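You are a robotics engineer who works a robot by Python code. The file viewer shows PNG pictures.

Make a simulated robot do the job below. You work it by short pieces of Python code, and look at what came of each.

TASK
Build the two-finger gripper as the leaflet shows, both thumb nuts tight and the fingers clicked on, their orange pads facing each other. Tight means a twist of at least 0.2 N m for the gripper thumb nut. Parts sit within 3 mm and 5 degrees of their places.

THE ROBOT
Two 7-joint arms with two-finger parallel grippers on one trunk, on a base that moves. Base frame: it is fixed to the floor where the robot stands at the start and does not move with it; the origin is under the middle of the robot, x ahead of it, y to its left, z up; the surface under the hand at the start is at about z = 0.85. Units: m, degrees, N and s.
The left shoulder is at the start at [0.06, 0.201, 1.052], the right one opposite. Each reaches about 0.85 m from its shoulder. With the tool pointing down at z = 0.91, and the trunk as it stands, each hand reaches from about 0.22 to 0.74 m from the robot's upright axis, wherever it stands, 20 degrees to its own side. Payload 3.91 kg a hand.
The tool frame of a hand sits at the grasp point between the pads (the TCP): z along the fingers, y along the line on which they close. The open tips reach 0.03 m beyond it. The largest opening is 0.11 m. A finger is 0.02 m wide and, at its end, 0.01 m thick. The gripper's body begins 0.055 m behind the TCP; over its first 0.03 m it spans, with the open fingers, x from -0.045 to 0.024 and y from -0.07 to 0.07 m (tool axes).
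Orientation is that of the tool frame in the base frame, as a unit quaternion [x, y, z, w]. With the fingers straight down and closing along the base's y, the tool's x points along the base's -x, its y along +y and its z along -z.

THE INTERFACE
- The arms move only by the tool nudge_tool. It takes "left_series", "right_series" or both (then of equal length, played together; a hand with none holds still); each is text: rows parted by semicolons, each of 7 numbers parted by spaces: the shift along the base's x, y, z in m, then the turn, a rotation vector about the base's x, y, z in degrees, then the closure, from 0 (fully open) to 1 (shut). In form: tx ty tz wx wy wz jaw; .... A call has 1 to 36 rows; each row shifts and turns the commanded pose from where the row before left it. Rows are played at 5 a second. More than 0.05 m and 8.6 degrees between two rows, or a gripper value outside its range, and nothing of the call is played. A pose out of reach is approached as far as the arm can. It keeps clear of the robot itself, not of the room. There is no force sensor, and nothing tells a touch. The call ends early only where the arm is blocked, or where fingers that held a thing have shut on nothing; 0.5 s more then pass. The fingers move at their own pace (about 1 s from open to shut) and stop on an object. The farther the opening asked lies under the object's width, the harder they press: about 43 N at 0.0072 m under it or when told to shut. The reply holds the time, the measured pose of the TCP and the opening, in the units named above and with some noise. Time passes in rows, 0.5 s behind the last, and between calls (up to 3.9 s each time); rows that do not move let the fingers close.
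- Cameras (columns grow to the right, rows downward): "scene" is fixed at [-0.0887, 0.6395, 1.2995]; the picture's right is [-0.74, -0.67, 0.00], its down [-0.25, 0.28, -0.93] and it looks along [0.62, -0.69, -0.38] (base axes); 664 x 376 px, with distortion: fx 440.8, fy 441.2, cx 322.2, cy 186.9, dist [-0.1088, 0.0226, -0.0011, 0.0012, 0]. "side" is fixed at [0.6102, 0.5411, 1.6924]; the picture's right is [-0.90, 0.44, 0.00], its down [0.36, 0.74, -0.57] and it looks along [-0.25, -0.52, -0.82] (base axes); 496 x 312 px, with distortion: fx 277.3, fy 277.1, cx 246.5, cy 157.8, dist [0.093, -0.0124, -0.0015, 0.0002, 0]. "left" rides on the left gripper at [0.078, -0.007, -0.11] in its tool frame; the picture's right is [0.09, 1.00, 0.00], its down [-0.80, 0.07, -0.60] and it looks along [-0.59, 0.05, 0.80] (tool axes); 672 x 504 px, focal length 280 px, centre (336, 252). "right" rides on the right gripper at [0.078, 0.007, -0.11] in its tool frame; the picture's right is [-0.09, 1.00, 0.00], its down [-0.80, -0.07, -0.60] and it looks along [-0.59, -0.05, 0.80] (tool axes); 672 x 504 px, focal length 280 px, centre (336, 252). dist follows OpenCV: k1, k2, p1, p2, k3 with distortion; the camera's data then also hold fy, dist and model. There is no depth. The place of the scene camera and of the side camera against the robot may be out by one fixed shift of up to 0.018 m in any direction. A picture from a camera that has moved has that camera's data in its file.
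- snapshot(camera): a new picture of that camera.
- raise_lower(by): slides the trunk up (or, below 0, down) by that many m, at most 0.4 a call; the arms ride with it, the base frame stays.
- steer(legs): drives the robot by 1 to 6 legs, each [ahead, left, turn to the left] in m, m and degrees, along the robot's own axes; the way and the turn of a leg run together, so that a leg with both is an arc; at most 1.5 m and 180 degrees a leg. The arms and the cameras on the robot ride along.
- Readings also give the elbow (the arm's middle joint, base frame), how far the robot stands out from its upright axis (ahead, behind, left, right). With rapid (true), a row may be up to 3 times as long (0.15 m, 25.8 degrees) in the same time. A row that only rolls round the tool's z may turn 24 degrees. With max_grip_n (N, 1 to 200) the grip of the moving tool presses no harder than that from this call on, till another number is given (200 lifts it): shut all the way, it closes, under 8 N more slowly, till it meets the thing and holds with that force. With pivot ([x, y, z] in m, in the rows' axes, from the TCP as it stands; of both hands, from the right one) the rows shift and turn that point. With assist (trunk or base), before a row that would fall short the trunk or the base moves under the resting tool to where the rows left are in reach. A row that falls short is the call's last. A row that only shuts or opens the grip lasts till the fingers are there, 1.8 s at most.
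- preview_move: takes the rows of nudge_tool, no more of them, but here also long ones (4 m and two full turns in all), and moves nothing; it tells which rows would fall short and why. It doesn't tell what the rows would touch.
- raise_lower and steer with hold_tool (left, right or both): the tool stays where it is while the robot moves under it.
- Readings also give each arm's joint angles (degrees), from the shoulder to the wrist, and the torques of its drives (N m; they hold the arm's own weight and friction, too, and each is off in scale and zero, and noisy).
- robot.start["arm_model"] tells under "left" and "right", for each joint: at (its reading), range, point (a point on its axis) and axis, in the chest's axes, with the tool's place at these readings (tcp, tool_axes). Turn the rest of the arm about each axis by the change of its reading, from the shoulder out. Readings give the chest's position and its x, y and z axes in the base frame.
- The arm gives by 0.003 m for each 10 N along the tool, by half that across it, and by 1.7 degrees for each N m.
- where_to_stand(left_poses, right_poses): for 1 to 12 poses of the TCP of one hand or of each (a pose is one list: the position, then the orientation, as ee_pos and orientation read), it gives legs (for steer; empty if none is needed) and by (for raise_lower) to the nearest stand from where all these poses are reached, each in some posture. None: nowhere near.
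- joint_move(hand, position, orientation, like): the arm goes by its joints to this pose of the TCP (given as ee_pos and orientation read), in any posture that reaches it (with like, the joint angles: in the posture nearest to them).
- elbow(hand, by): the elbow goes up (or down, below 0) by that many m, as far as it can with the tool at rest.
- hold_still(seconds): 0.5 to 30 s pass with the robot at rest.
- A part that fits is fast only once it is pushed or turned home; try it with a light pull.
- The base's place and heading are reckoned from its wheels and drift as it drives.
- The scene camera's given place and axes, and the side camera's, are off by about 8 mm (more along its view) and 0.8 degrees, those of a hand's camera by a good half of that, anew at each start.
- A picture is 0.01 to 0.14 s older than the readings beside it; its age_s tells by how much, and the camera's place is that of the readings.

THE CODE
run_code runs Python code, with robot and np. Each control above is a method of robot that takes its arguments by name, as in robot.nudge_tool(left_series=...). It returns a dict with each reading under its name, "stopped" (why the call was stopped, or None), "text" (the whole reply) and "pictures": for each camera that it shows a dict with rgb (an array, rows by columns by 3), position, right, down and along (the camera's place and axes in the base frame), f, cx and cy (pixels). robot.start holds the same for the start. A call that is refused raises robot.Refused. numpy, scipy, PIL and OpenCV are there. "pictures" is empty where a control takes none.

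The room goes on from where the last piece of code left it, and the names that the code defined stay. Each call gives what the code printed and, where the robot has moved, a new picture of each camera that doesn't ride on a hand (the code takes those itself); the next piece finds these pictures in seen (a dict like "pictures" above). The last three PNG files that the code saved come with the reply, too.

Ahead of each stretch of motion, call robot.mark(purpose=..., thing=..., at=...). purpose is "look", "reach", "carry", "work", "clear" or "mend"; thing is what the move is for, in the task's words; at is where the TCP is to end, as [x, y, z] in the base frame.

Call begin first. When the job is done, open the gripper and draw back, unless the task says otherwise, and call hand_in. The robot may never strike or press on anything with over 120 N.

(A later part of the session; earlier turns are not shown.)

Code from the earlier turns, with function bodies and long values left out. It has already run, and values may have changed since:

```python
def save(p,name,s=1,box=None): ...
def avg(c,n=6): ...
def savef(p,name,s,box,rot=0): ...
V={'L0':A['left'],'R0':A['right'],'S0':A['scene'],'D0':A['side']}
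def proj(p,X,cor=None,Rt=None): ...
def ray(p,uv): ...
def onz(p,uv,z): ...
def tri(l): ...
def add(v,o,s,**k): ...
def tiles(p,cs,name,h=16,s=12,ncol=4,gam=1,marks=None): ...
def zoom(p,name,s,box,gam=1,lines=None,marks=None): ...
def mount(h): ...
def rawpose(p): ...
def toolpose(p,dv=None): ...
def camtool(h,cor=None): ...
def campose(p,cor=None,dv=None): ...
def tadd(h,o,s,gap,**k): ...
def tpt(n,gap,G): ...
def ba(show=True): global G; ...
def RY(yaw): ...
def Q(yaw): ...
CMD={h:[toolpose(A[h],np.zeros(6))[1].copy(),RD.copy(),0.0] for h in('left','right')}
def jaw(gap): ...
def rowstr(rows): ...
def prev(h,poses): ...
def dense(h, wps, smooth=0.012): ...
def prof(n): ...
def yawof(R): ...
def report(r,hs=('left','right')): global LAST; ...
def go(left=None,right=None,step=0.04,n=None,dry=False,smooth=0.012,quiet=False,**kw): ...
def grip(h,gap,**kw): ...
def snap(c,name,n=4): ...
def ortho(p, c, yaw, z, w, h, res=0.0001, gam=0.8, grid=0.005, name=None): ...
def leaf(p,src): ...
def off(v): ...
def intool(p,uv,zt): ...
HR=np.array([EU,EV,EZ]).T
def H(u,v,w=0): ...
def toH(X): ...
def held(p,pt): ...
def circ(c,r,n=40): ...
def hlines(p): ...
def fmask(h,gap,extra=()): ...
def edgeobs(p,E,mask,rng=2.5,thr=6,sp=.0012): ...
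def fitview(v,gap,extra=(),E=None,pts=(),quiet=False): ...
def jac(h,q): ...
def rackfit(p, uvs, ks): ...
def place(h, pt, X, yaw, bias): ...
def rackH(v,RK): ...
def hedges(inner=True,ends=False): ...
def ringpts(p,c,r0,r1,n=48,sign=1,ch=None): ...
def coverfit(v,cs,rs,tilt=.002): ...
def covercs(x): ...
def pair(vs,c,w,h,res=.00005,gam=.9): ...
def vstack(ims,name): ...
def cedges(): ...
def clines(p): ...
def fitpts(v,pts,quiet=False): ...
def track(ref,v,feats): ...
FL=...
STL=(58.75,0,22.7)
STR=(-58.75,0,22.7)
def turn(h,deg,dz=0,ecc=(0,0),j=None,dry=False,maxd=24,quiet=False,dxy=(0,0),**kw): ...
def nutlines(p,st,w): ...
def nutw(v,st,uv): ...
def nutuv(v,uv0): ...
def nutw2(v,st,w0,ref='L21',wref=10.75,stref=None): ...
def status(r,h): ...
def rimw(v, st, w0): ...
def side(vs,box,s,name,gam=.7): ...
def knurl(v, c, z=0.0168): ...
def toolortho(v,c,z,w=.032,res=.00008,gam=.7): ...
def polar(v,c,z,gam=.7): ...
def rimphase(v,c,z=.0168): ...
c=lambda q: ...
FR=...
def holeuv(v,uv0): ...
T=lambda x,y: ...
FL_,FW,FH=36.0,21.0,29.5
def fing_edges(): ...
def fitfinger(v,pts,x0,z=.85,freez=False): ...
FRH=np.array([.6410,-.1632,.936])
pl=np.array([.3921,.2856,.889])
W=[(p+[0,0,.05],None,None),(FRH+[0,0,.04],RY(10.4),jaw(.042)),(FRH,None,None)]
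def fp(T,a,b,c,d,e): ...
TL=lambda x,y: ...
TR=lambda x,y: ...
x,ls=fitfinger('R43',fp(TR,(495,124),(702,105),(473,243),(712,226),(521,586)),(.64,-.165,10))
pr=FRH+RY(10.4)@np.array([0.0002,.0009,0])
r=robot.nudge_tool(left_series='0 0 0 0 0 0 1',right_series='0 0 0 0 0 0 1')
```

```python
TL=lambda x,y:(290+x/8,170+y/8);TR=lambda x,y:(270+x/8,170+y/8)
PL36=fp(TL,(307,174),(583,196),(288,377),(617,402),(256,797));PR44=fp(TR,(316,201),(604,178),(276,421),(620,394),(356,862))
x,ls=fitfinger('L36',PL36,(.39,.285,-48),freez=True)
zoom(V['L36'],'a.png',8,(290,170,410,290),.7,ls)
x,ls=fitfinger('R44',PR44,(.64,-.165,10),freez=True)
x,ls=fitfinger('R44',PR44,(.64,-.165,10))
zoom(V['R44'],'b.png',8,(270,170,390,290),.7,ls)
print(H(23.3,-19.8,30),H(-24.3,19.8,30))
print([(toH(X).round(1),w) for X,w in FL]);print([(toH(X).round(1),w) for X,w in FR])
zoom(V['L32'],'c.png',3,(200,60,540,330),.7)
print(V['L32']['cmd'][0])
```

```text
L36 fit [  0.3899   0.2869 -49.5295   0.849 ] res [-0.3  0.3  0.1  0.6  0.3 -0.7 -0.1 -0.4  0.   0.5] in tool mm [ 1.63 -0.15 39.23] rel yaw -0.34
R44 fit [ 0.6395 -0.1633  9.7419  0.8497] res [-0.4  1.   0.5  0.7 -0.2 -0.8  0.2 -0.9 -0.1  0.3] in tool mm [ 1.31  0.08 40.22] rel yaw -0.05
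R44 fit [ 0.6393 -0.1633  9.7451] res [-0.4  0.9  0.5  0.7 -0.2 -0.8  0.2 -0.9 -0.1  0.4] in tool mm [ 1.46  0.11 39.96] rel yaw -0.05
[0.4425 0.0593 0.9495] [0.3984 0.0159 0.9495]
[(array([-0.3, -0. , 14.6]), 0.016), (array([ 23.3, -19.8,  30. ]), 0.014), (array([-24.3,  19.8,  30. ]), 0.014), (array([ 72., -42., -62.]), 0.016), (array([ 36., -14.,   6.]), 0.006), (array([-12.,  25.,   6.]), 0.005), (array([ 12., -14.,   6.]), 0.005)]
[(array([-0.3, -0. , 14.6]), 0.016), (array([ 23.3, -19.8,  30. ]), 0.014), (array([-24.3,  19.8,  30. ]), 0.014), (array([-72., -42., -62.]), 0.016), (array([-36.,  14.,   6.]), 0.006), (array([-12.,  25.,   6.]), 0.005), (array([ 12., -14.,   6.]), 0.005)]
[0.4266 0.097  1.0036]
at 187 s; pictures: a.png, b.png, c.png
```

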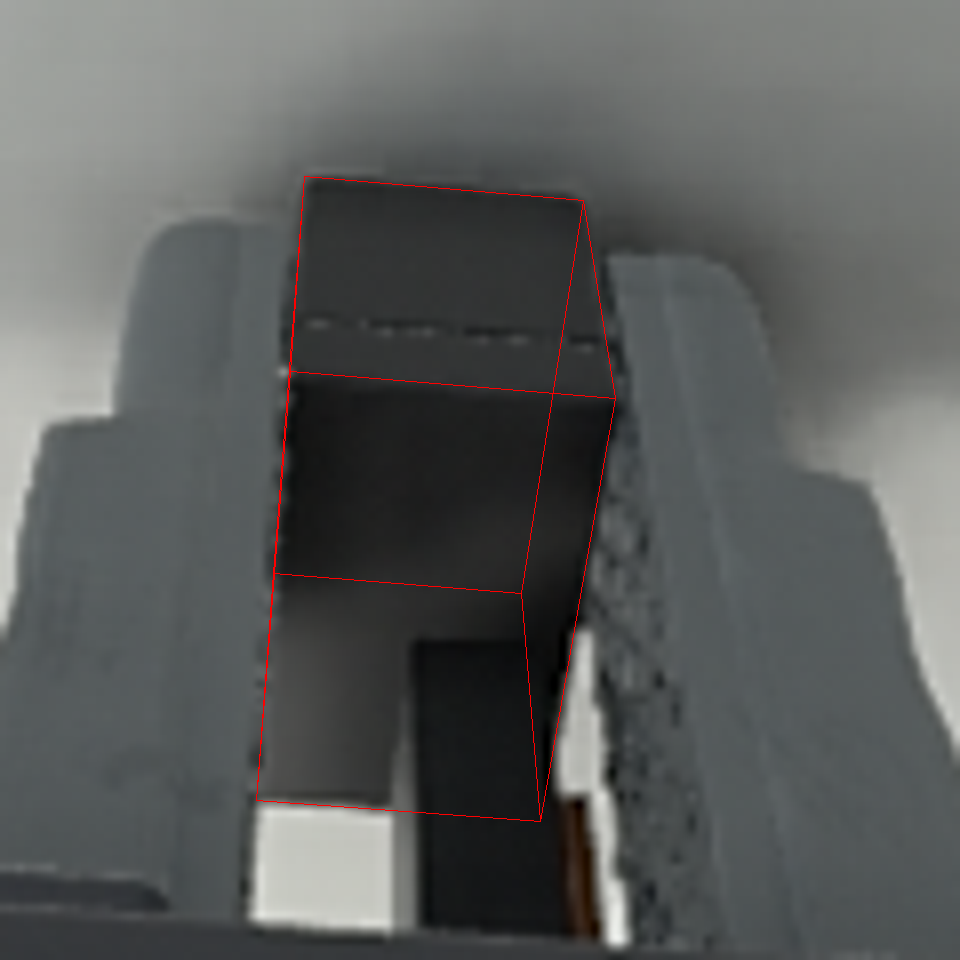

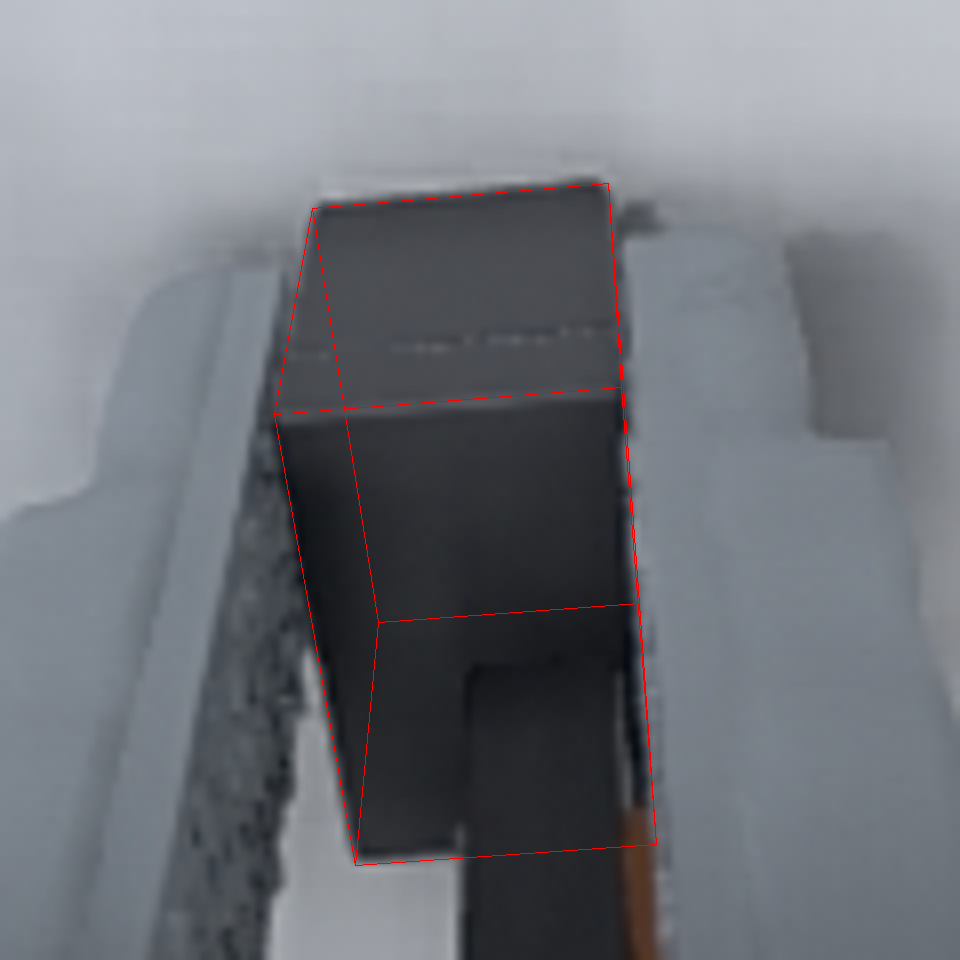

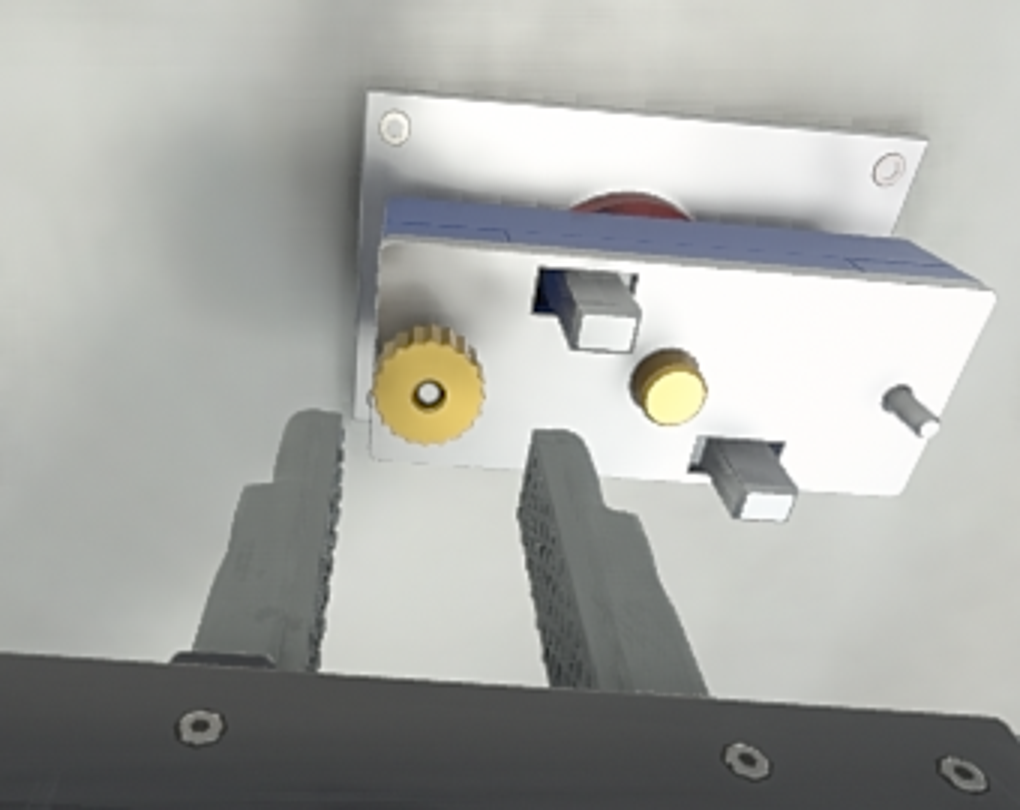

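```python
SKL=np.array([.0017,-.0001,.0393]);SKR=np.array([.0016,.00005,.0402])
hl=place('left',SKL,H(23.3,-19.8,30+24),-185.5,(.001,0,-.0008));print(hl)
p=CMD['left'][0];q=CMD['right'][0]
WL=[(p+[0,0,.035],None,None),((.42,.16,1.018),RY(-145),None),(hl,RY(-185.5),None)]
WR=[(q+[0,0,.04],None,None),((.52,-.175,1.015),RY(-5.7),None)]
go(left=WL,right=WR,step=.045,dry=True)
robot.mark(purpose='carry',thing='finger',at=[float(x) for x in hl])
r=go(left=WL,right=WR,step=.045)
snap('left','L37',8)
zoom(V['L37'],'a.png',4,(210,60,490,300),.8)
```

```text
[0.4418 0.0594 1.012 ]
22 rows every row is in reach
t 192.2 stopped None chest [0.0015, -0.0, 1.0514]
  left [0.4431, 0.0585, 1.0099] err mm [ 1.3 -0.9 -2.1] rot err [-0.1   0.23 -0.12] gap 0.0215 
    q [2.8, 37.3, 42.1, 95.2, -41.8, 74.3, -131.6] tau [-4.04, -11.8, 4.38, -5.12, 0.06, -0.16, 0.0]
  right [0.5199, -0.1773, 1.0152] err mm [-0.1 -2.3  0.2] rot err [ 0.13  0.22 -0.26] gap 0.0212 
    q [-12.3, 32.7, -3.4, 82.7, -19.1, 69.2, 22.7] tau [-4.58, -13.3, 1.03, -5.92, 0.0, -0.06, -0.04]
L37 tool from cam [0.4421 0.059  1.0096] -cmd mm [ 0.3 -0.4 -2.4] [-0.11  0.32 -0.21]
at 192 s; pictures: scene, side, a.png
```

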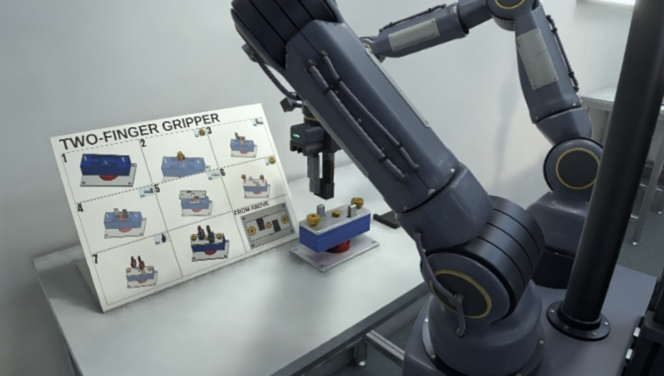

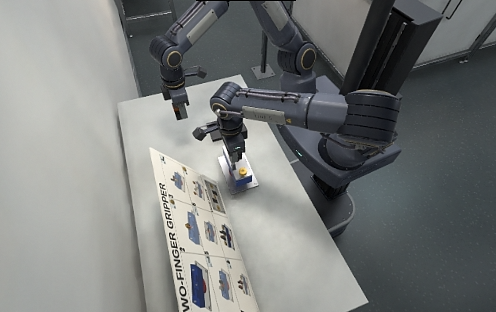

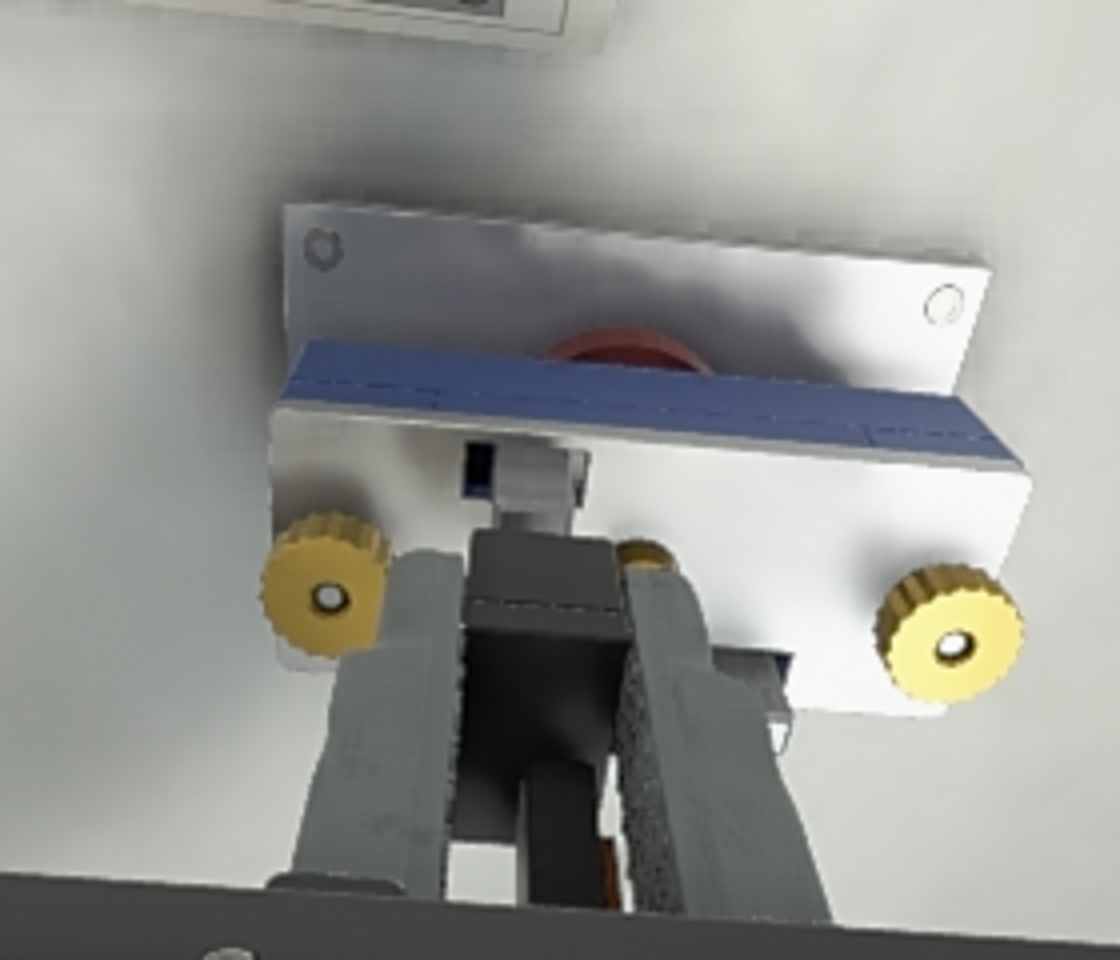

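```python
T=lambda x,y:(210+x/4,60+y/4)
fitpts('L37',[(H(*STL),T(329.5,596)),(H(*STR),T(954,643)),(H(70.7,-40.7,-62),T(322,247)),(H(-70.7,-40.7,-62),T(944,304)),(H(35.6,-25.2,6),T(467,441)),(H(12.3,-25.2,6),T(589,451))])
T=lambda x,y:(200+x/3,60+y/3)
fitpts('L32',[(H(*STL),T(429,393)),(H(*STR),T(929,428)),(H(70.7,-40.7,-62),T(394,128)),(H(-70.7,-40.7,-62),T(889,169)),(H(35.6,-25.2,6),T(538,266)),(H(12.3,-25.2,6),T(638,274)),(H(-.3,0,14.6),T(674,396))])
def postl(p,u,v):
    L=[]
    for w,a,b in((6,7,4.5),(28.5,7,4.5),(30,5.5,3.2)): L.append(proj(p,np.array([H(u+i*a,v+j*b,w) for i,j in((-1,-1),(1,-1),(1,1),(-1,1),(-1,-1))])))
    return L
def fingl(p,SK):
    R,t=toolpose(p);return [proj(p,t+(SK+e*np.array([-1,1,-1]))@R.T) for e in fing_edges()]
zoom(V['L37'],'a.png',16,(315,160,375,225),.8,postl(V['L37'],23.3,-19.8)+fingl(V['L37'],SKL)[:1])
zoom(V['L37'],'c.png',16,(315,160,375,225),.8)
zoom(V['L32'],'b.png',16,(370,140,430,190),.8,postl(V['L32'],23.3,-19.8))
print(toH(held(V['L37'],SKL)),off('L37'),yawof(toolpose(V['L37'])[0]),toolpose(V['L37'])[0][:,2]@HR)
```

```text
L37 dv [0.22 0.17 0.63] [-0.01 -0.   -0.01] res [0.1 0.2 0.1 0.1 0.3 0.8]
L32 dv [ 0.07 -1.81  0.76] [-0.01 -0.01 -0.09] res [0.4 0.3 0.3 0.7 0.1 0.5 0.1]
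[ 23.0794 -21.1082  51.466 ] [-0.0005  0.0003  0.0017] 174.2842646424005 [-0.0027  0.0054 -1.    ]
at 192 s; pictures: a.png, c.png, b.png
```

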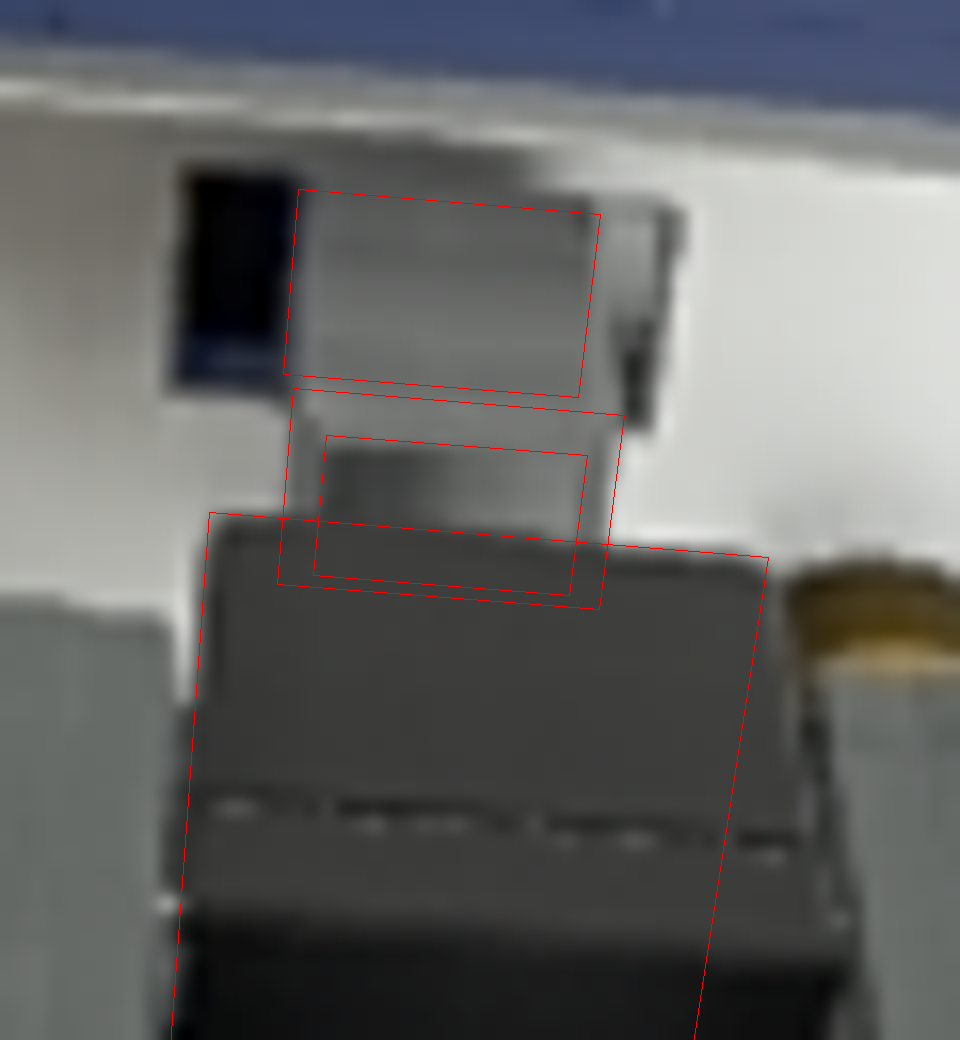

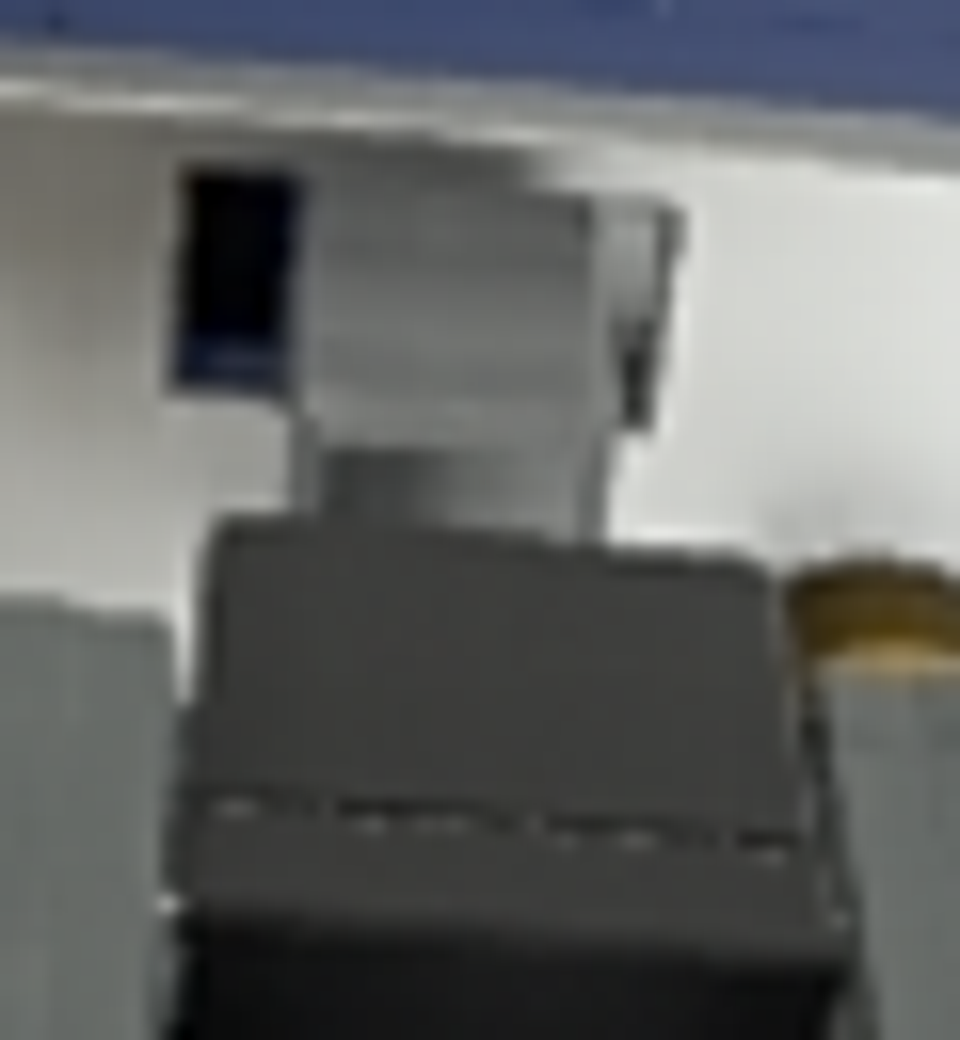

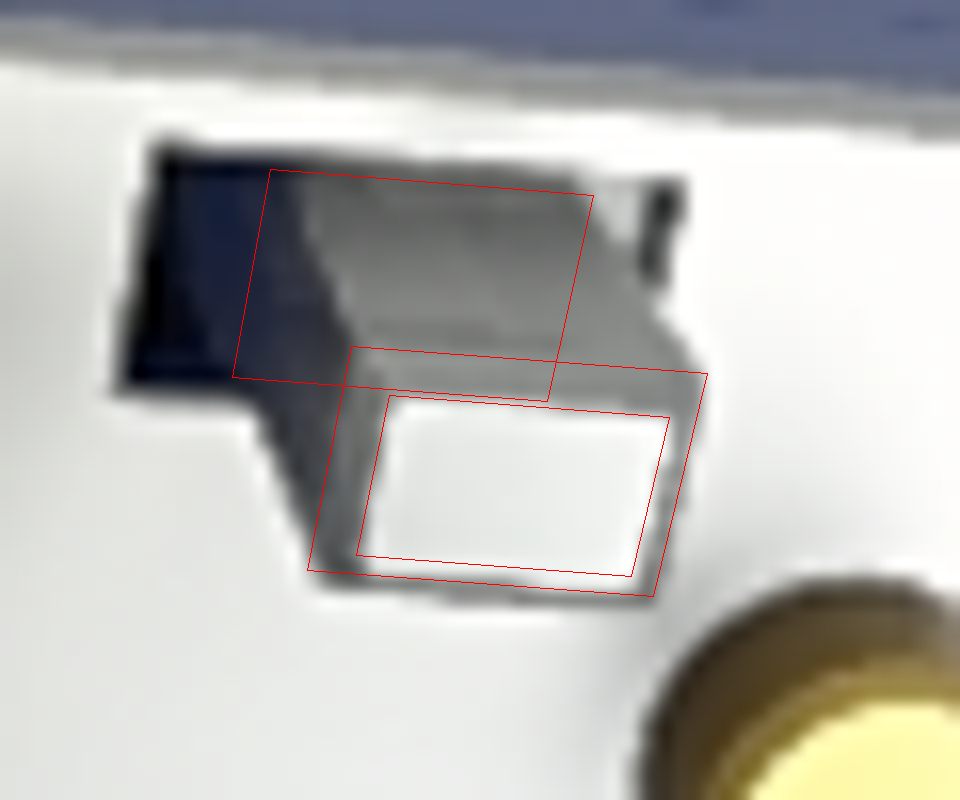

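```python
d=H(23.2,-19.6,32)-held(V['L37'],SKL);t=CMD['left'][0]+d;print(d)
robot.mark(purpose='carry',thing='finger',at=[float(x) for x in t])
r=go(left=[(t,RY(-185.4),None)],n=4)
snap('left','L38',8)
FF=[(H(*STL),.012),(H(*STR),.02),(H(72,-42,-62),.016),(H(-72,-42,-62),.016),(H(35.6,-25.2,6),.005)]
track('L37','L38',FF)
print(toH(held(V['L38'],SKL)),off('L38'),yawof(toolpose(V['L38'])[0]),toolpose(V['L38'])[0][:,2]@HR)
zoom(V['L38'],'a.png',12,(305,160,385,240),.8,postl(V['L38'],23.2,-19.6)[:1]+fingl(V['L38'],SKL)[:1])
```

```text
[-0.0015  0.0003 -0.0195]
t 193.3 stopped None chest [0.0016, -0.0, 1.0514]
  left [0.4397, 0.0596, 0.991] err mm [-0.6 -0.1 -1.5] rot err [-0.1   0.23 -0.22] gap 0.0215 
    q [3.1, 38.3, 41.1, 97.5, -43.2, 71.5, -130.4] tau [-4.16, -11.74, 4.17, -5.13, 0.0, -0.15, 0.01]
L38 tool from cam [0.4394 0.0593 0.9918] -cmd mm [-0.9 -0.4 -0.8] [-0.17  0.26 -0.2 ]
L38 dv [-0.2  -0.06 -0.35] [ 0.    0.01 -0.03] res [0.  0.1 0.1 0.1 0.4]
match [0.95, 0.99, 0.88, 0.95, 0.98]
[ 22.8613 -18.0381  32.605 ] [0.0011 0.0004 0.0011] 174.37129220448145 [-0.0033  0.0045 -1.    ]
at 193 s; pictures: scene, side, a.png
```

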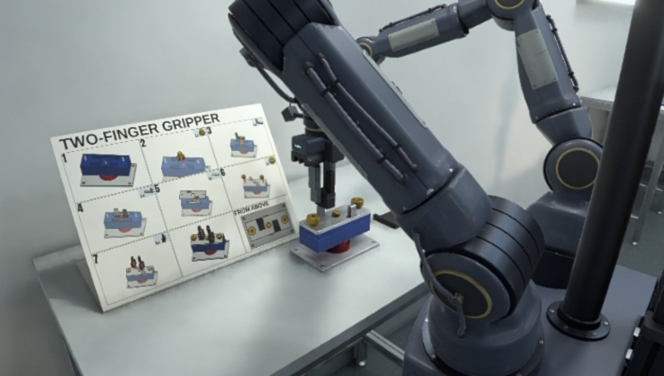

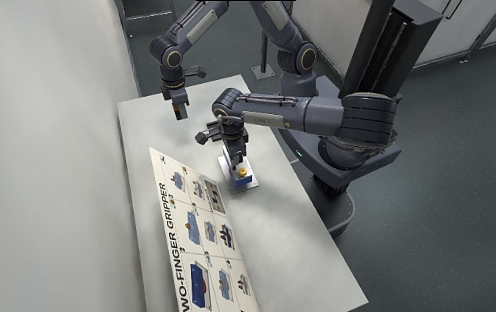

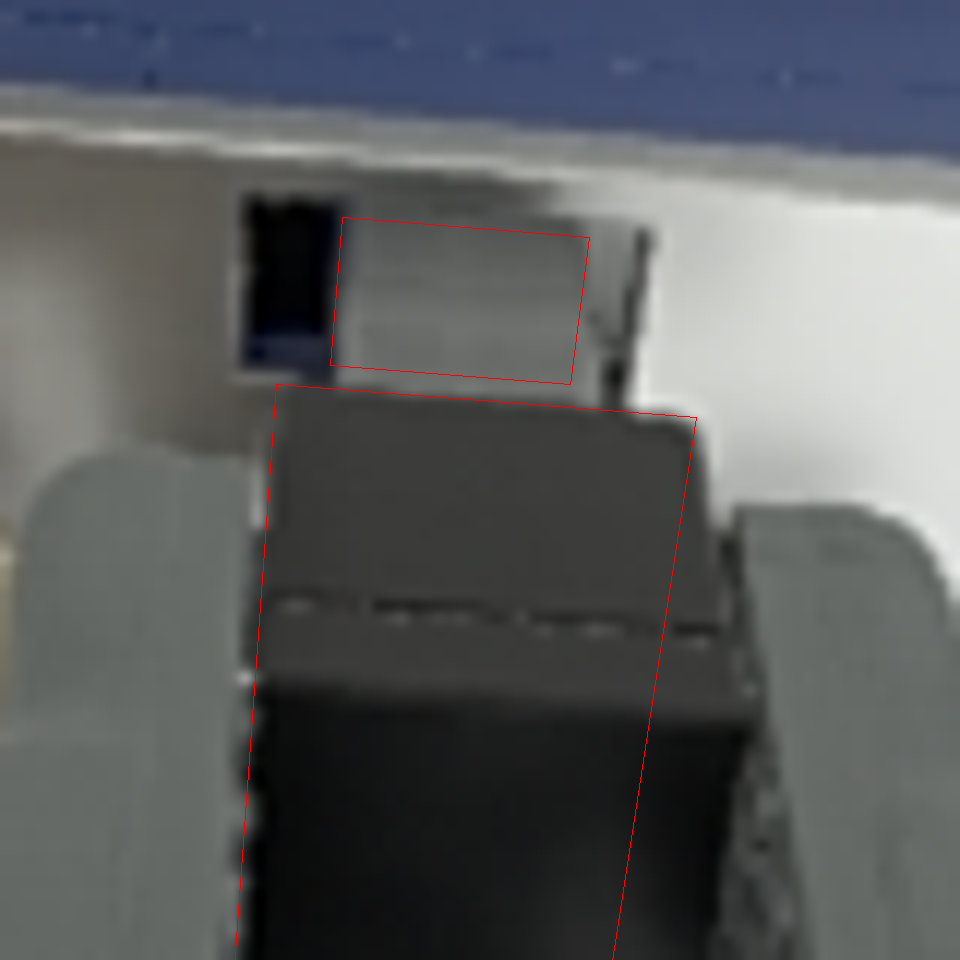

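```python
d=H(23.2,-19.5,31)-held(V['L38'],SKL);t=CMD['left'][0]+d;print(d)
robot.mark(purpose='carry',thing='finger',at=[float(x) for x in t-[0,0,.006]])
r=go(left=[(t,None,None),(t-[0,0,.006],None,None)],n=5,smooth=.0004)
def chk(h,name,ref,feats,SK,box,u,v):
    snap(h,name,8);track(ref,name,feats);p=V[name]
    print('socket',toH(held(p,SK)),'off',off(name),'yaw',yawof(toolpose(p)[0]),toolpose(p)[0][:,2]@HR)
    zoom(p,'a.png',10,box,.8,postl(p,u,v)[:1]+fingl(p,SK)[:2])
BL=(295,165,400,280)
chk('left','L39','L37',FF,SKL,BL,23.2,-19.6)
```

```text
[ 0.0015  0.0002 -0.0016]
t 194.4 stopped None chest [0.0016, -0.0, 1.0514]
  left [0.4415, 0.0584, 0.9849] err mm [-0.3 -1.4 -0. ] rot err [-0.1   0.23 -0.22] gap 0.0215 
    q [3.2, 39.0, 40.6, 97.8, -43.8, 70.5, -130.2] tau [-4.39, -11.76, 4.32, -4.83, 0.04, -0.08, 0.06]
L39 tool from cam [0.4413 0.0599 0.985 ] -cmd mm [-0.5  0.   0.1] [-0.11  0.28 -0.24]
L39 dv [-0.43 -0.34 -0.77] [-0.02  0.   -0.03] res [0.1 0.1 0.2 0.1 0.2]
match [0.88, 0.98, 0.88, 0.96, 0.98]
socket [ 23.3224 -19.6259  25.4034] off [0.001  0.0003 0.0007] yaw 174.33349268621023 [-0.0027  0.0047 -1.    ]
at 194 s; pictures: scene, side, a.png
```

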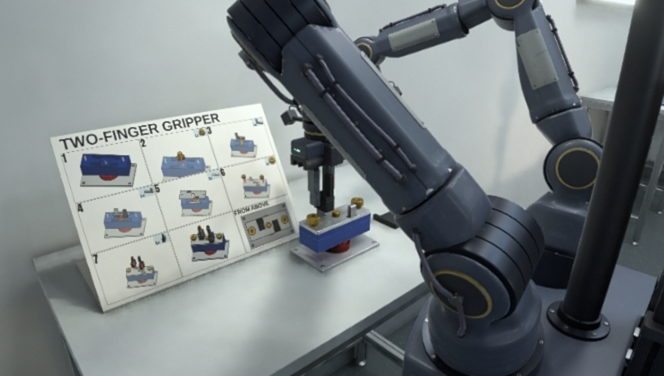

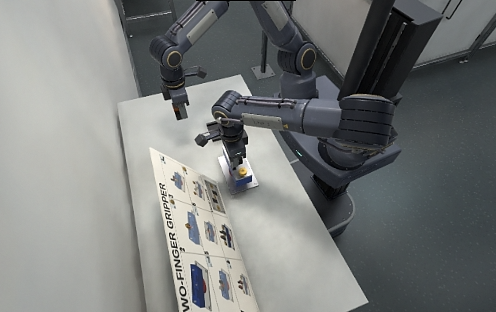

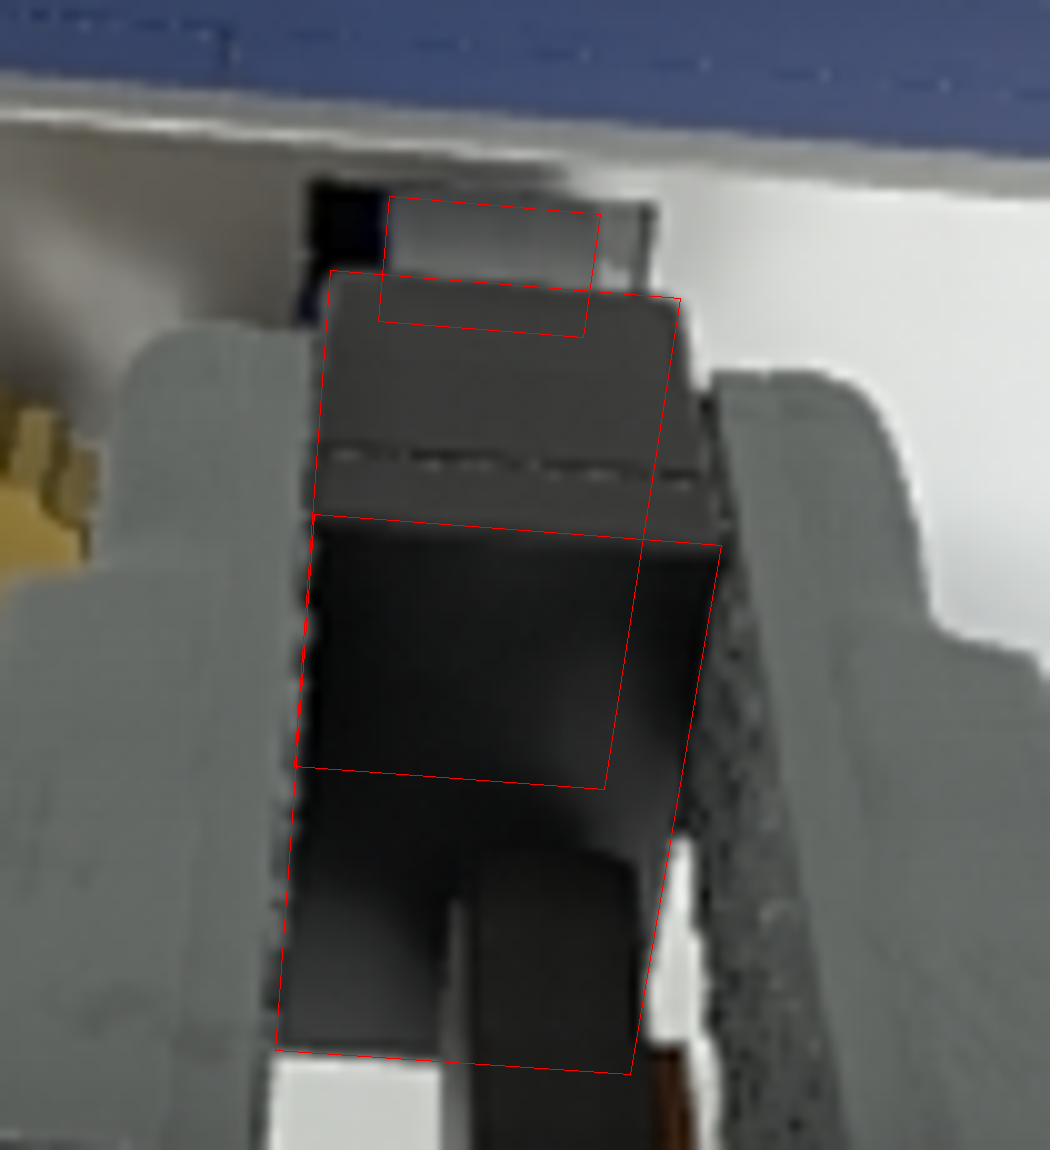

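```python
t=CMD['left'][0]-[0,0,.0185]
robot.mark(purpose='work',thing='finger',at=[float(x) for x in t])
r=go(left=[(t,None,None)],n=6)
chk('left','L40','L39',FF,SKL,BL,23.2,-19.6)
```

```text
t 195.6 stopped None chest [0.0015, -0.0, 1.0514]
  left [0.4419, 0.0602, 0.9674] err mm [0.1 0.4 1. ] rot err [-0.1   0.23 -0.22] gap 0.0215 
    q [3.3, 40.5, 39.6, 98.8, -45.3, 68.3, -129.4] tau [-4.88, -11.8, 4.0, -3.89, 0.15, -0.2, 0.07]
L40 tool from cam [0.4423 0.0595 0.9679] -cmd mm [ 0.5 -0.3  1.4] [-0.11  0.2  -0.09]
L40 dv [-1.01  0.01 -0.64] [-0.01  0.   -0.05] res [0.4 0.1 0.1 0.1 2.2]
match [0.93, 0.99, 0.88, 0.96, 0.79]
socket [ 23.4227 -20.1586   8.4277] off [ 0.0005  0.0003 -0.0008] yaw 174.45983458718106 [-0.0025  0.0033 -1.    ]
at 196 s; pictures: scene, side, a.png
```

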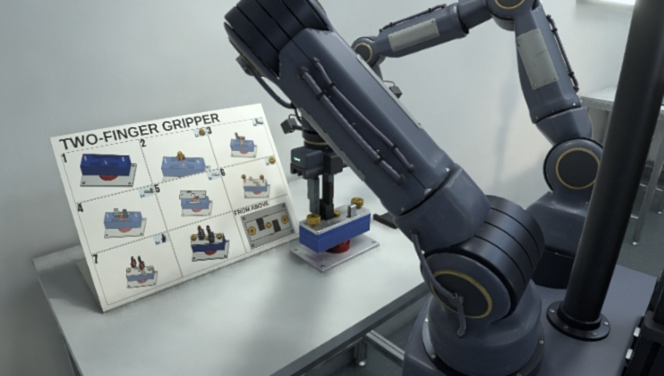

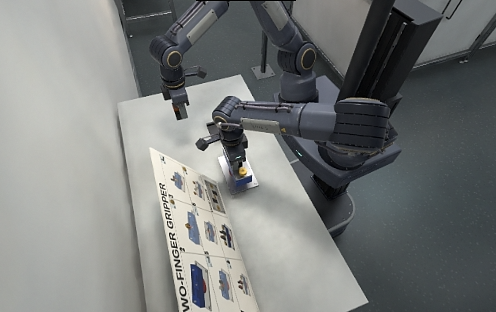

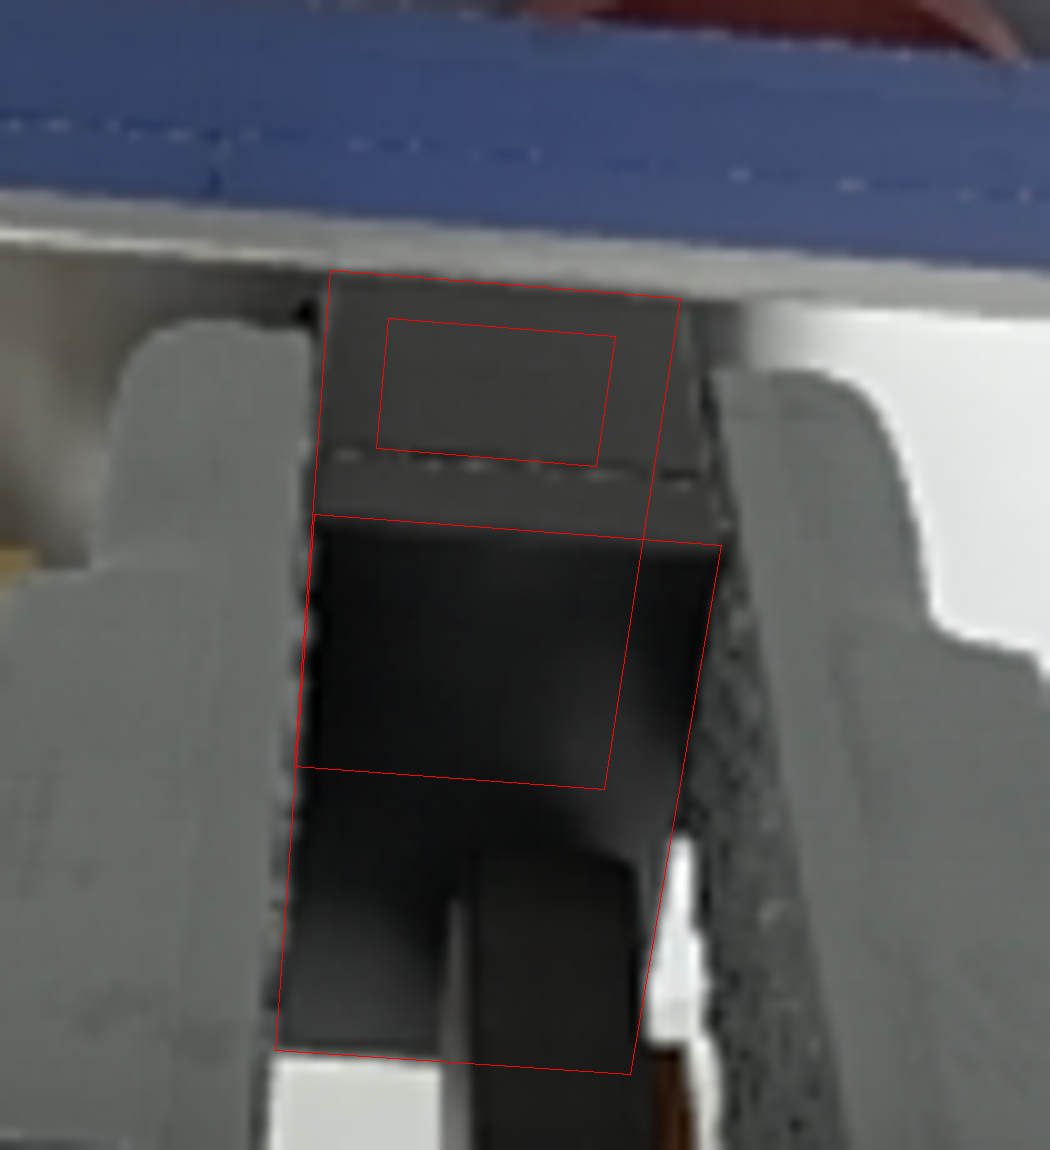

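```python
t=CMD['left'][0]-[0,0,.007]
robot.mark(purpose='work',thing='finger',at=[float(x) for x in t])
r=go(left=[(t,None,None)],n=4)
chk('left','L41','L40',FF[:4],SKL,BL,23.2,-19.6)
```

```text
t 196.7 stopped None chest [0.0015, 0.0004, 1.0514]
  left [0.4414, 0.0581, 0.9672] err mm [-0.4 -1.7  7.8] rot err [ 0.13  0.22 -0.33] gap 0.0215 
    q [3.1, 40.7, 39.3, 98.8, -45.6, 68.2, -129.1] tau [-2.8, -3.61, 0.65, -1.11, 0.28, -0.75, -0.02]
L41 tool from cam [0.4411 0.0595 0.9662] -cmd mm [-0.8 -0.4  6.8] [ 0.01  0.24 -0.3 ]
L41 dv [ 0.03 -0.13  0.13] [ 0.06 -0.01  0.07] res [0.4 0.1 0.2 0.2]
match [0.96, 0.99, 0.86, 0.97]
socket [ 23.3203 -19.9232   7.5447] off [ 0.0007  0.0005 -0.0069] yaw 174.37492329463413 [ 0.0009  0.004  -1.    ]
at 197 s; pictures: scene, side, a.png
```

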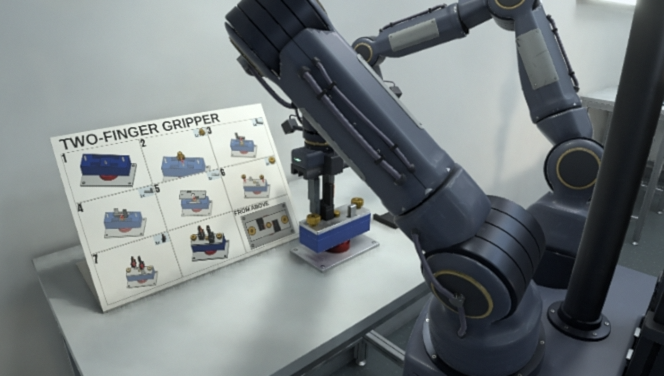

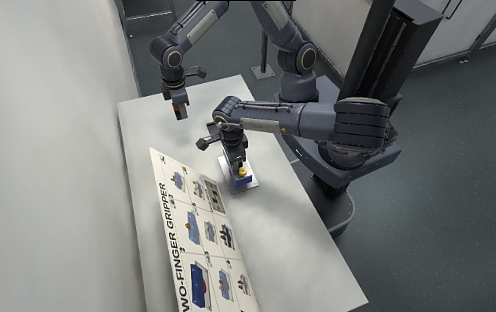

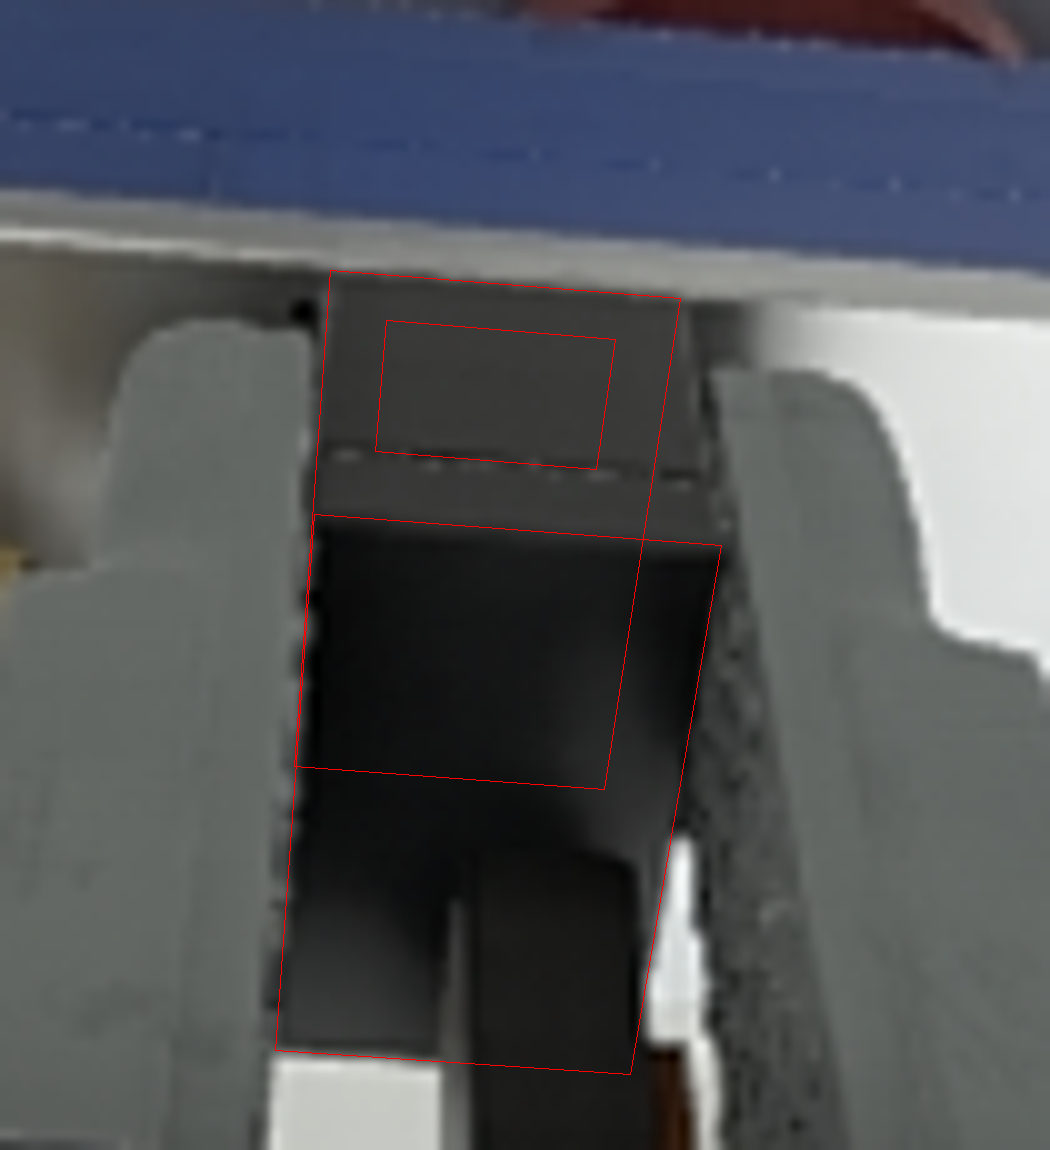

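```python
p=V['L41'];R,t0=toolpose(p)
for c in (22,23,24,25): print(c,(proj(p,t0+R@(SKL+np.array([.0079,-.003,-c/1000])))-BL[:2])*10)
t=CMD['left'][0].copy();t[2]=.9693
robot.mark(purpose='work',thing='finger',at=[float(x) for x in t])
r=go(left=[(t,None,None)],n=4)
chk('left','L42','L40',FF[:4],SKL,BL,23.2,-19.6)
```

```text
22 [459.3624 455.8748]
23 [459.5318 464.85  ]
24 [459.703  473.9227]
25 [459.8761 483.0944]
t 197.8 stopped None chest [0.0018, 0.0003, 1.0518]
  left [0.4414, 0.0583, 0.9675] err mm [-0.4 -1.5 -1.8] rot err [ 0.02  0.34 -0.33] gap 0.0215 
    q [3.2, 40.4, 39.5, 99.0, -45.3, 68.2, -129.3] tau [-4.95, -13.41, 4.71, -5.03, 0.13, 0.08, 0.07]
L42 tool from cam [0.441  0.0597 0.9666] -cmd mm [-0.8 -0.2 -2.7] [-0.1   0.34 -0.3 ]
L42 dv [-0.07 -0.2   0.01] [ 0.04 -0.01  0.08] res [0.2 0.1 0.1 0.3]
match [0.97, 0.99, 0.9, 0.93]
socket [ 23.3114 -19.7372   7.7703] off [0.0008 0.0004 0.0027] yaw 174.37810563495643 [-0.0017  0.0057 -1.    ]
at 198 s; pictures: scene, side, a.png
```

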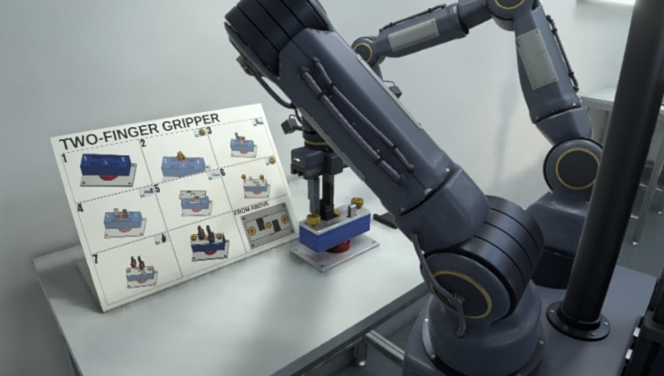

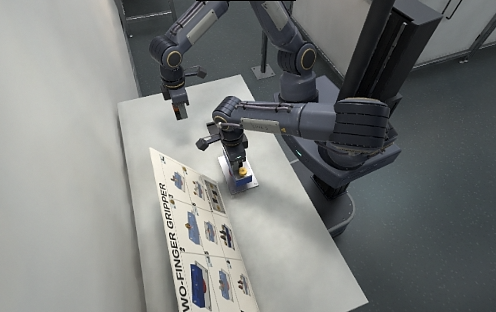

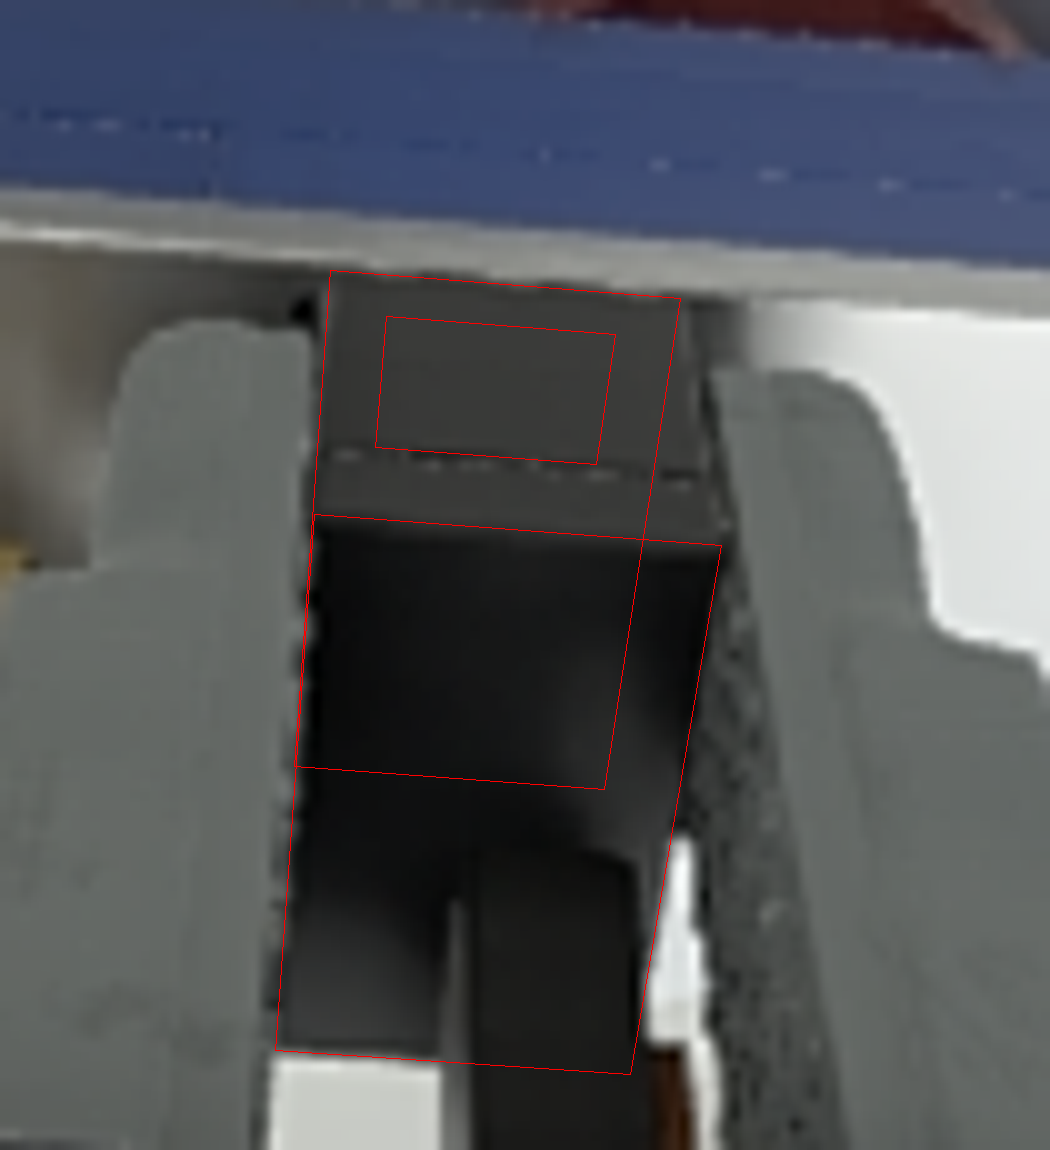

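```python
t=CMD['left'][0]+[0,0,.0015]
robot.mark(purpose='work',thing='finger',at=[float(x) for x in t])
r=go(left=[(t,None,None)],n=1)
chk('left','L43','L42',FF[:4],SKL,BL,23.2,-19.6)
```

```text
t 198.1 stopped None chest [0.0021, 0.0002, 1.0519]
  left [0.4414, 0.0582, 0.9677] err mm [-0.4 -1.6 -3.1] rot err [ 0.13  0.22 -0.33] gap 0.0215 
    q [3.1, 40.4, 39.4, 99.1, -45.4, 68.3, -129.1] tau [-5.39, -15.24, 5.49, -5.48, 0.28, 0.37, 0.03]
L43 tool from cam [0.4411 0.0595 0.9668] -cmd mm [-0.7 -0.3 -4. ] [ 0.02  0.29 -0.31]
L43 dv [-0.02 -0.12 -0.02] [0.01 0.   0.02] res [0.  0.1 0.1 0. ]
match [0.96, 1.0, 0.91, 0.98]
socket [ 23.3185 -19.8379   7.9612] off [0.0008 0.0005 0.004 ] yaw 174.31154273383672 [ 0.0001  0.005  -1.    ]
at 198 s; pictures: scene, side, a.png
```

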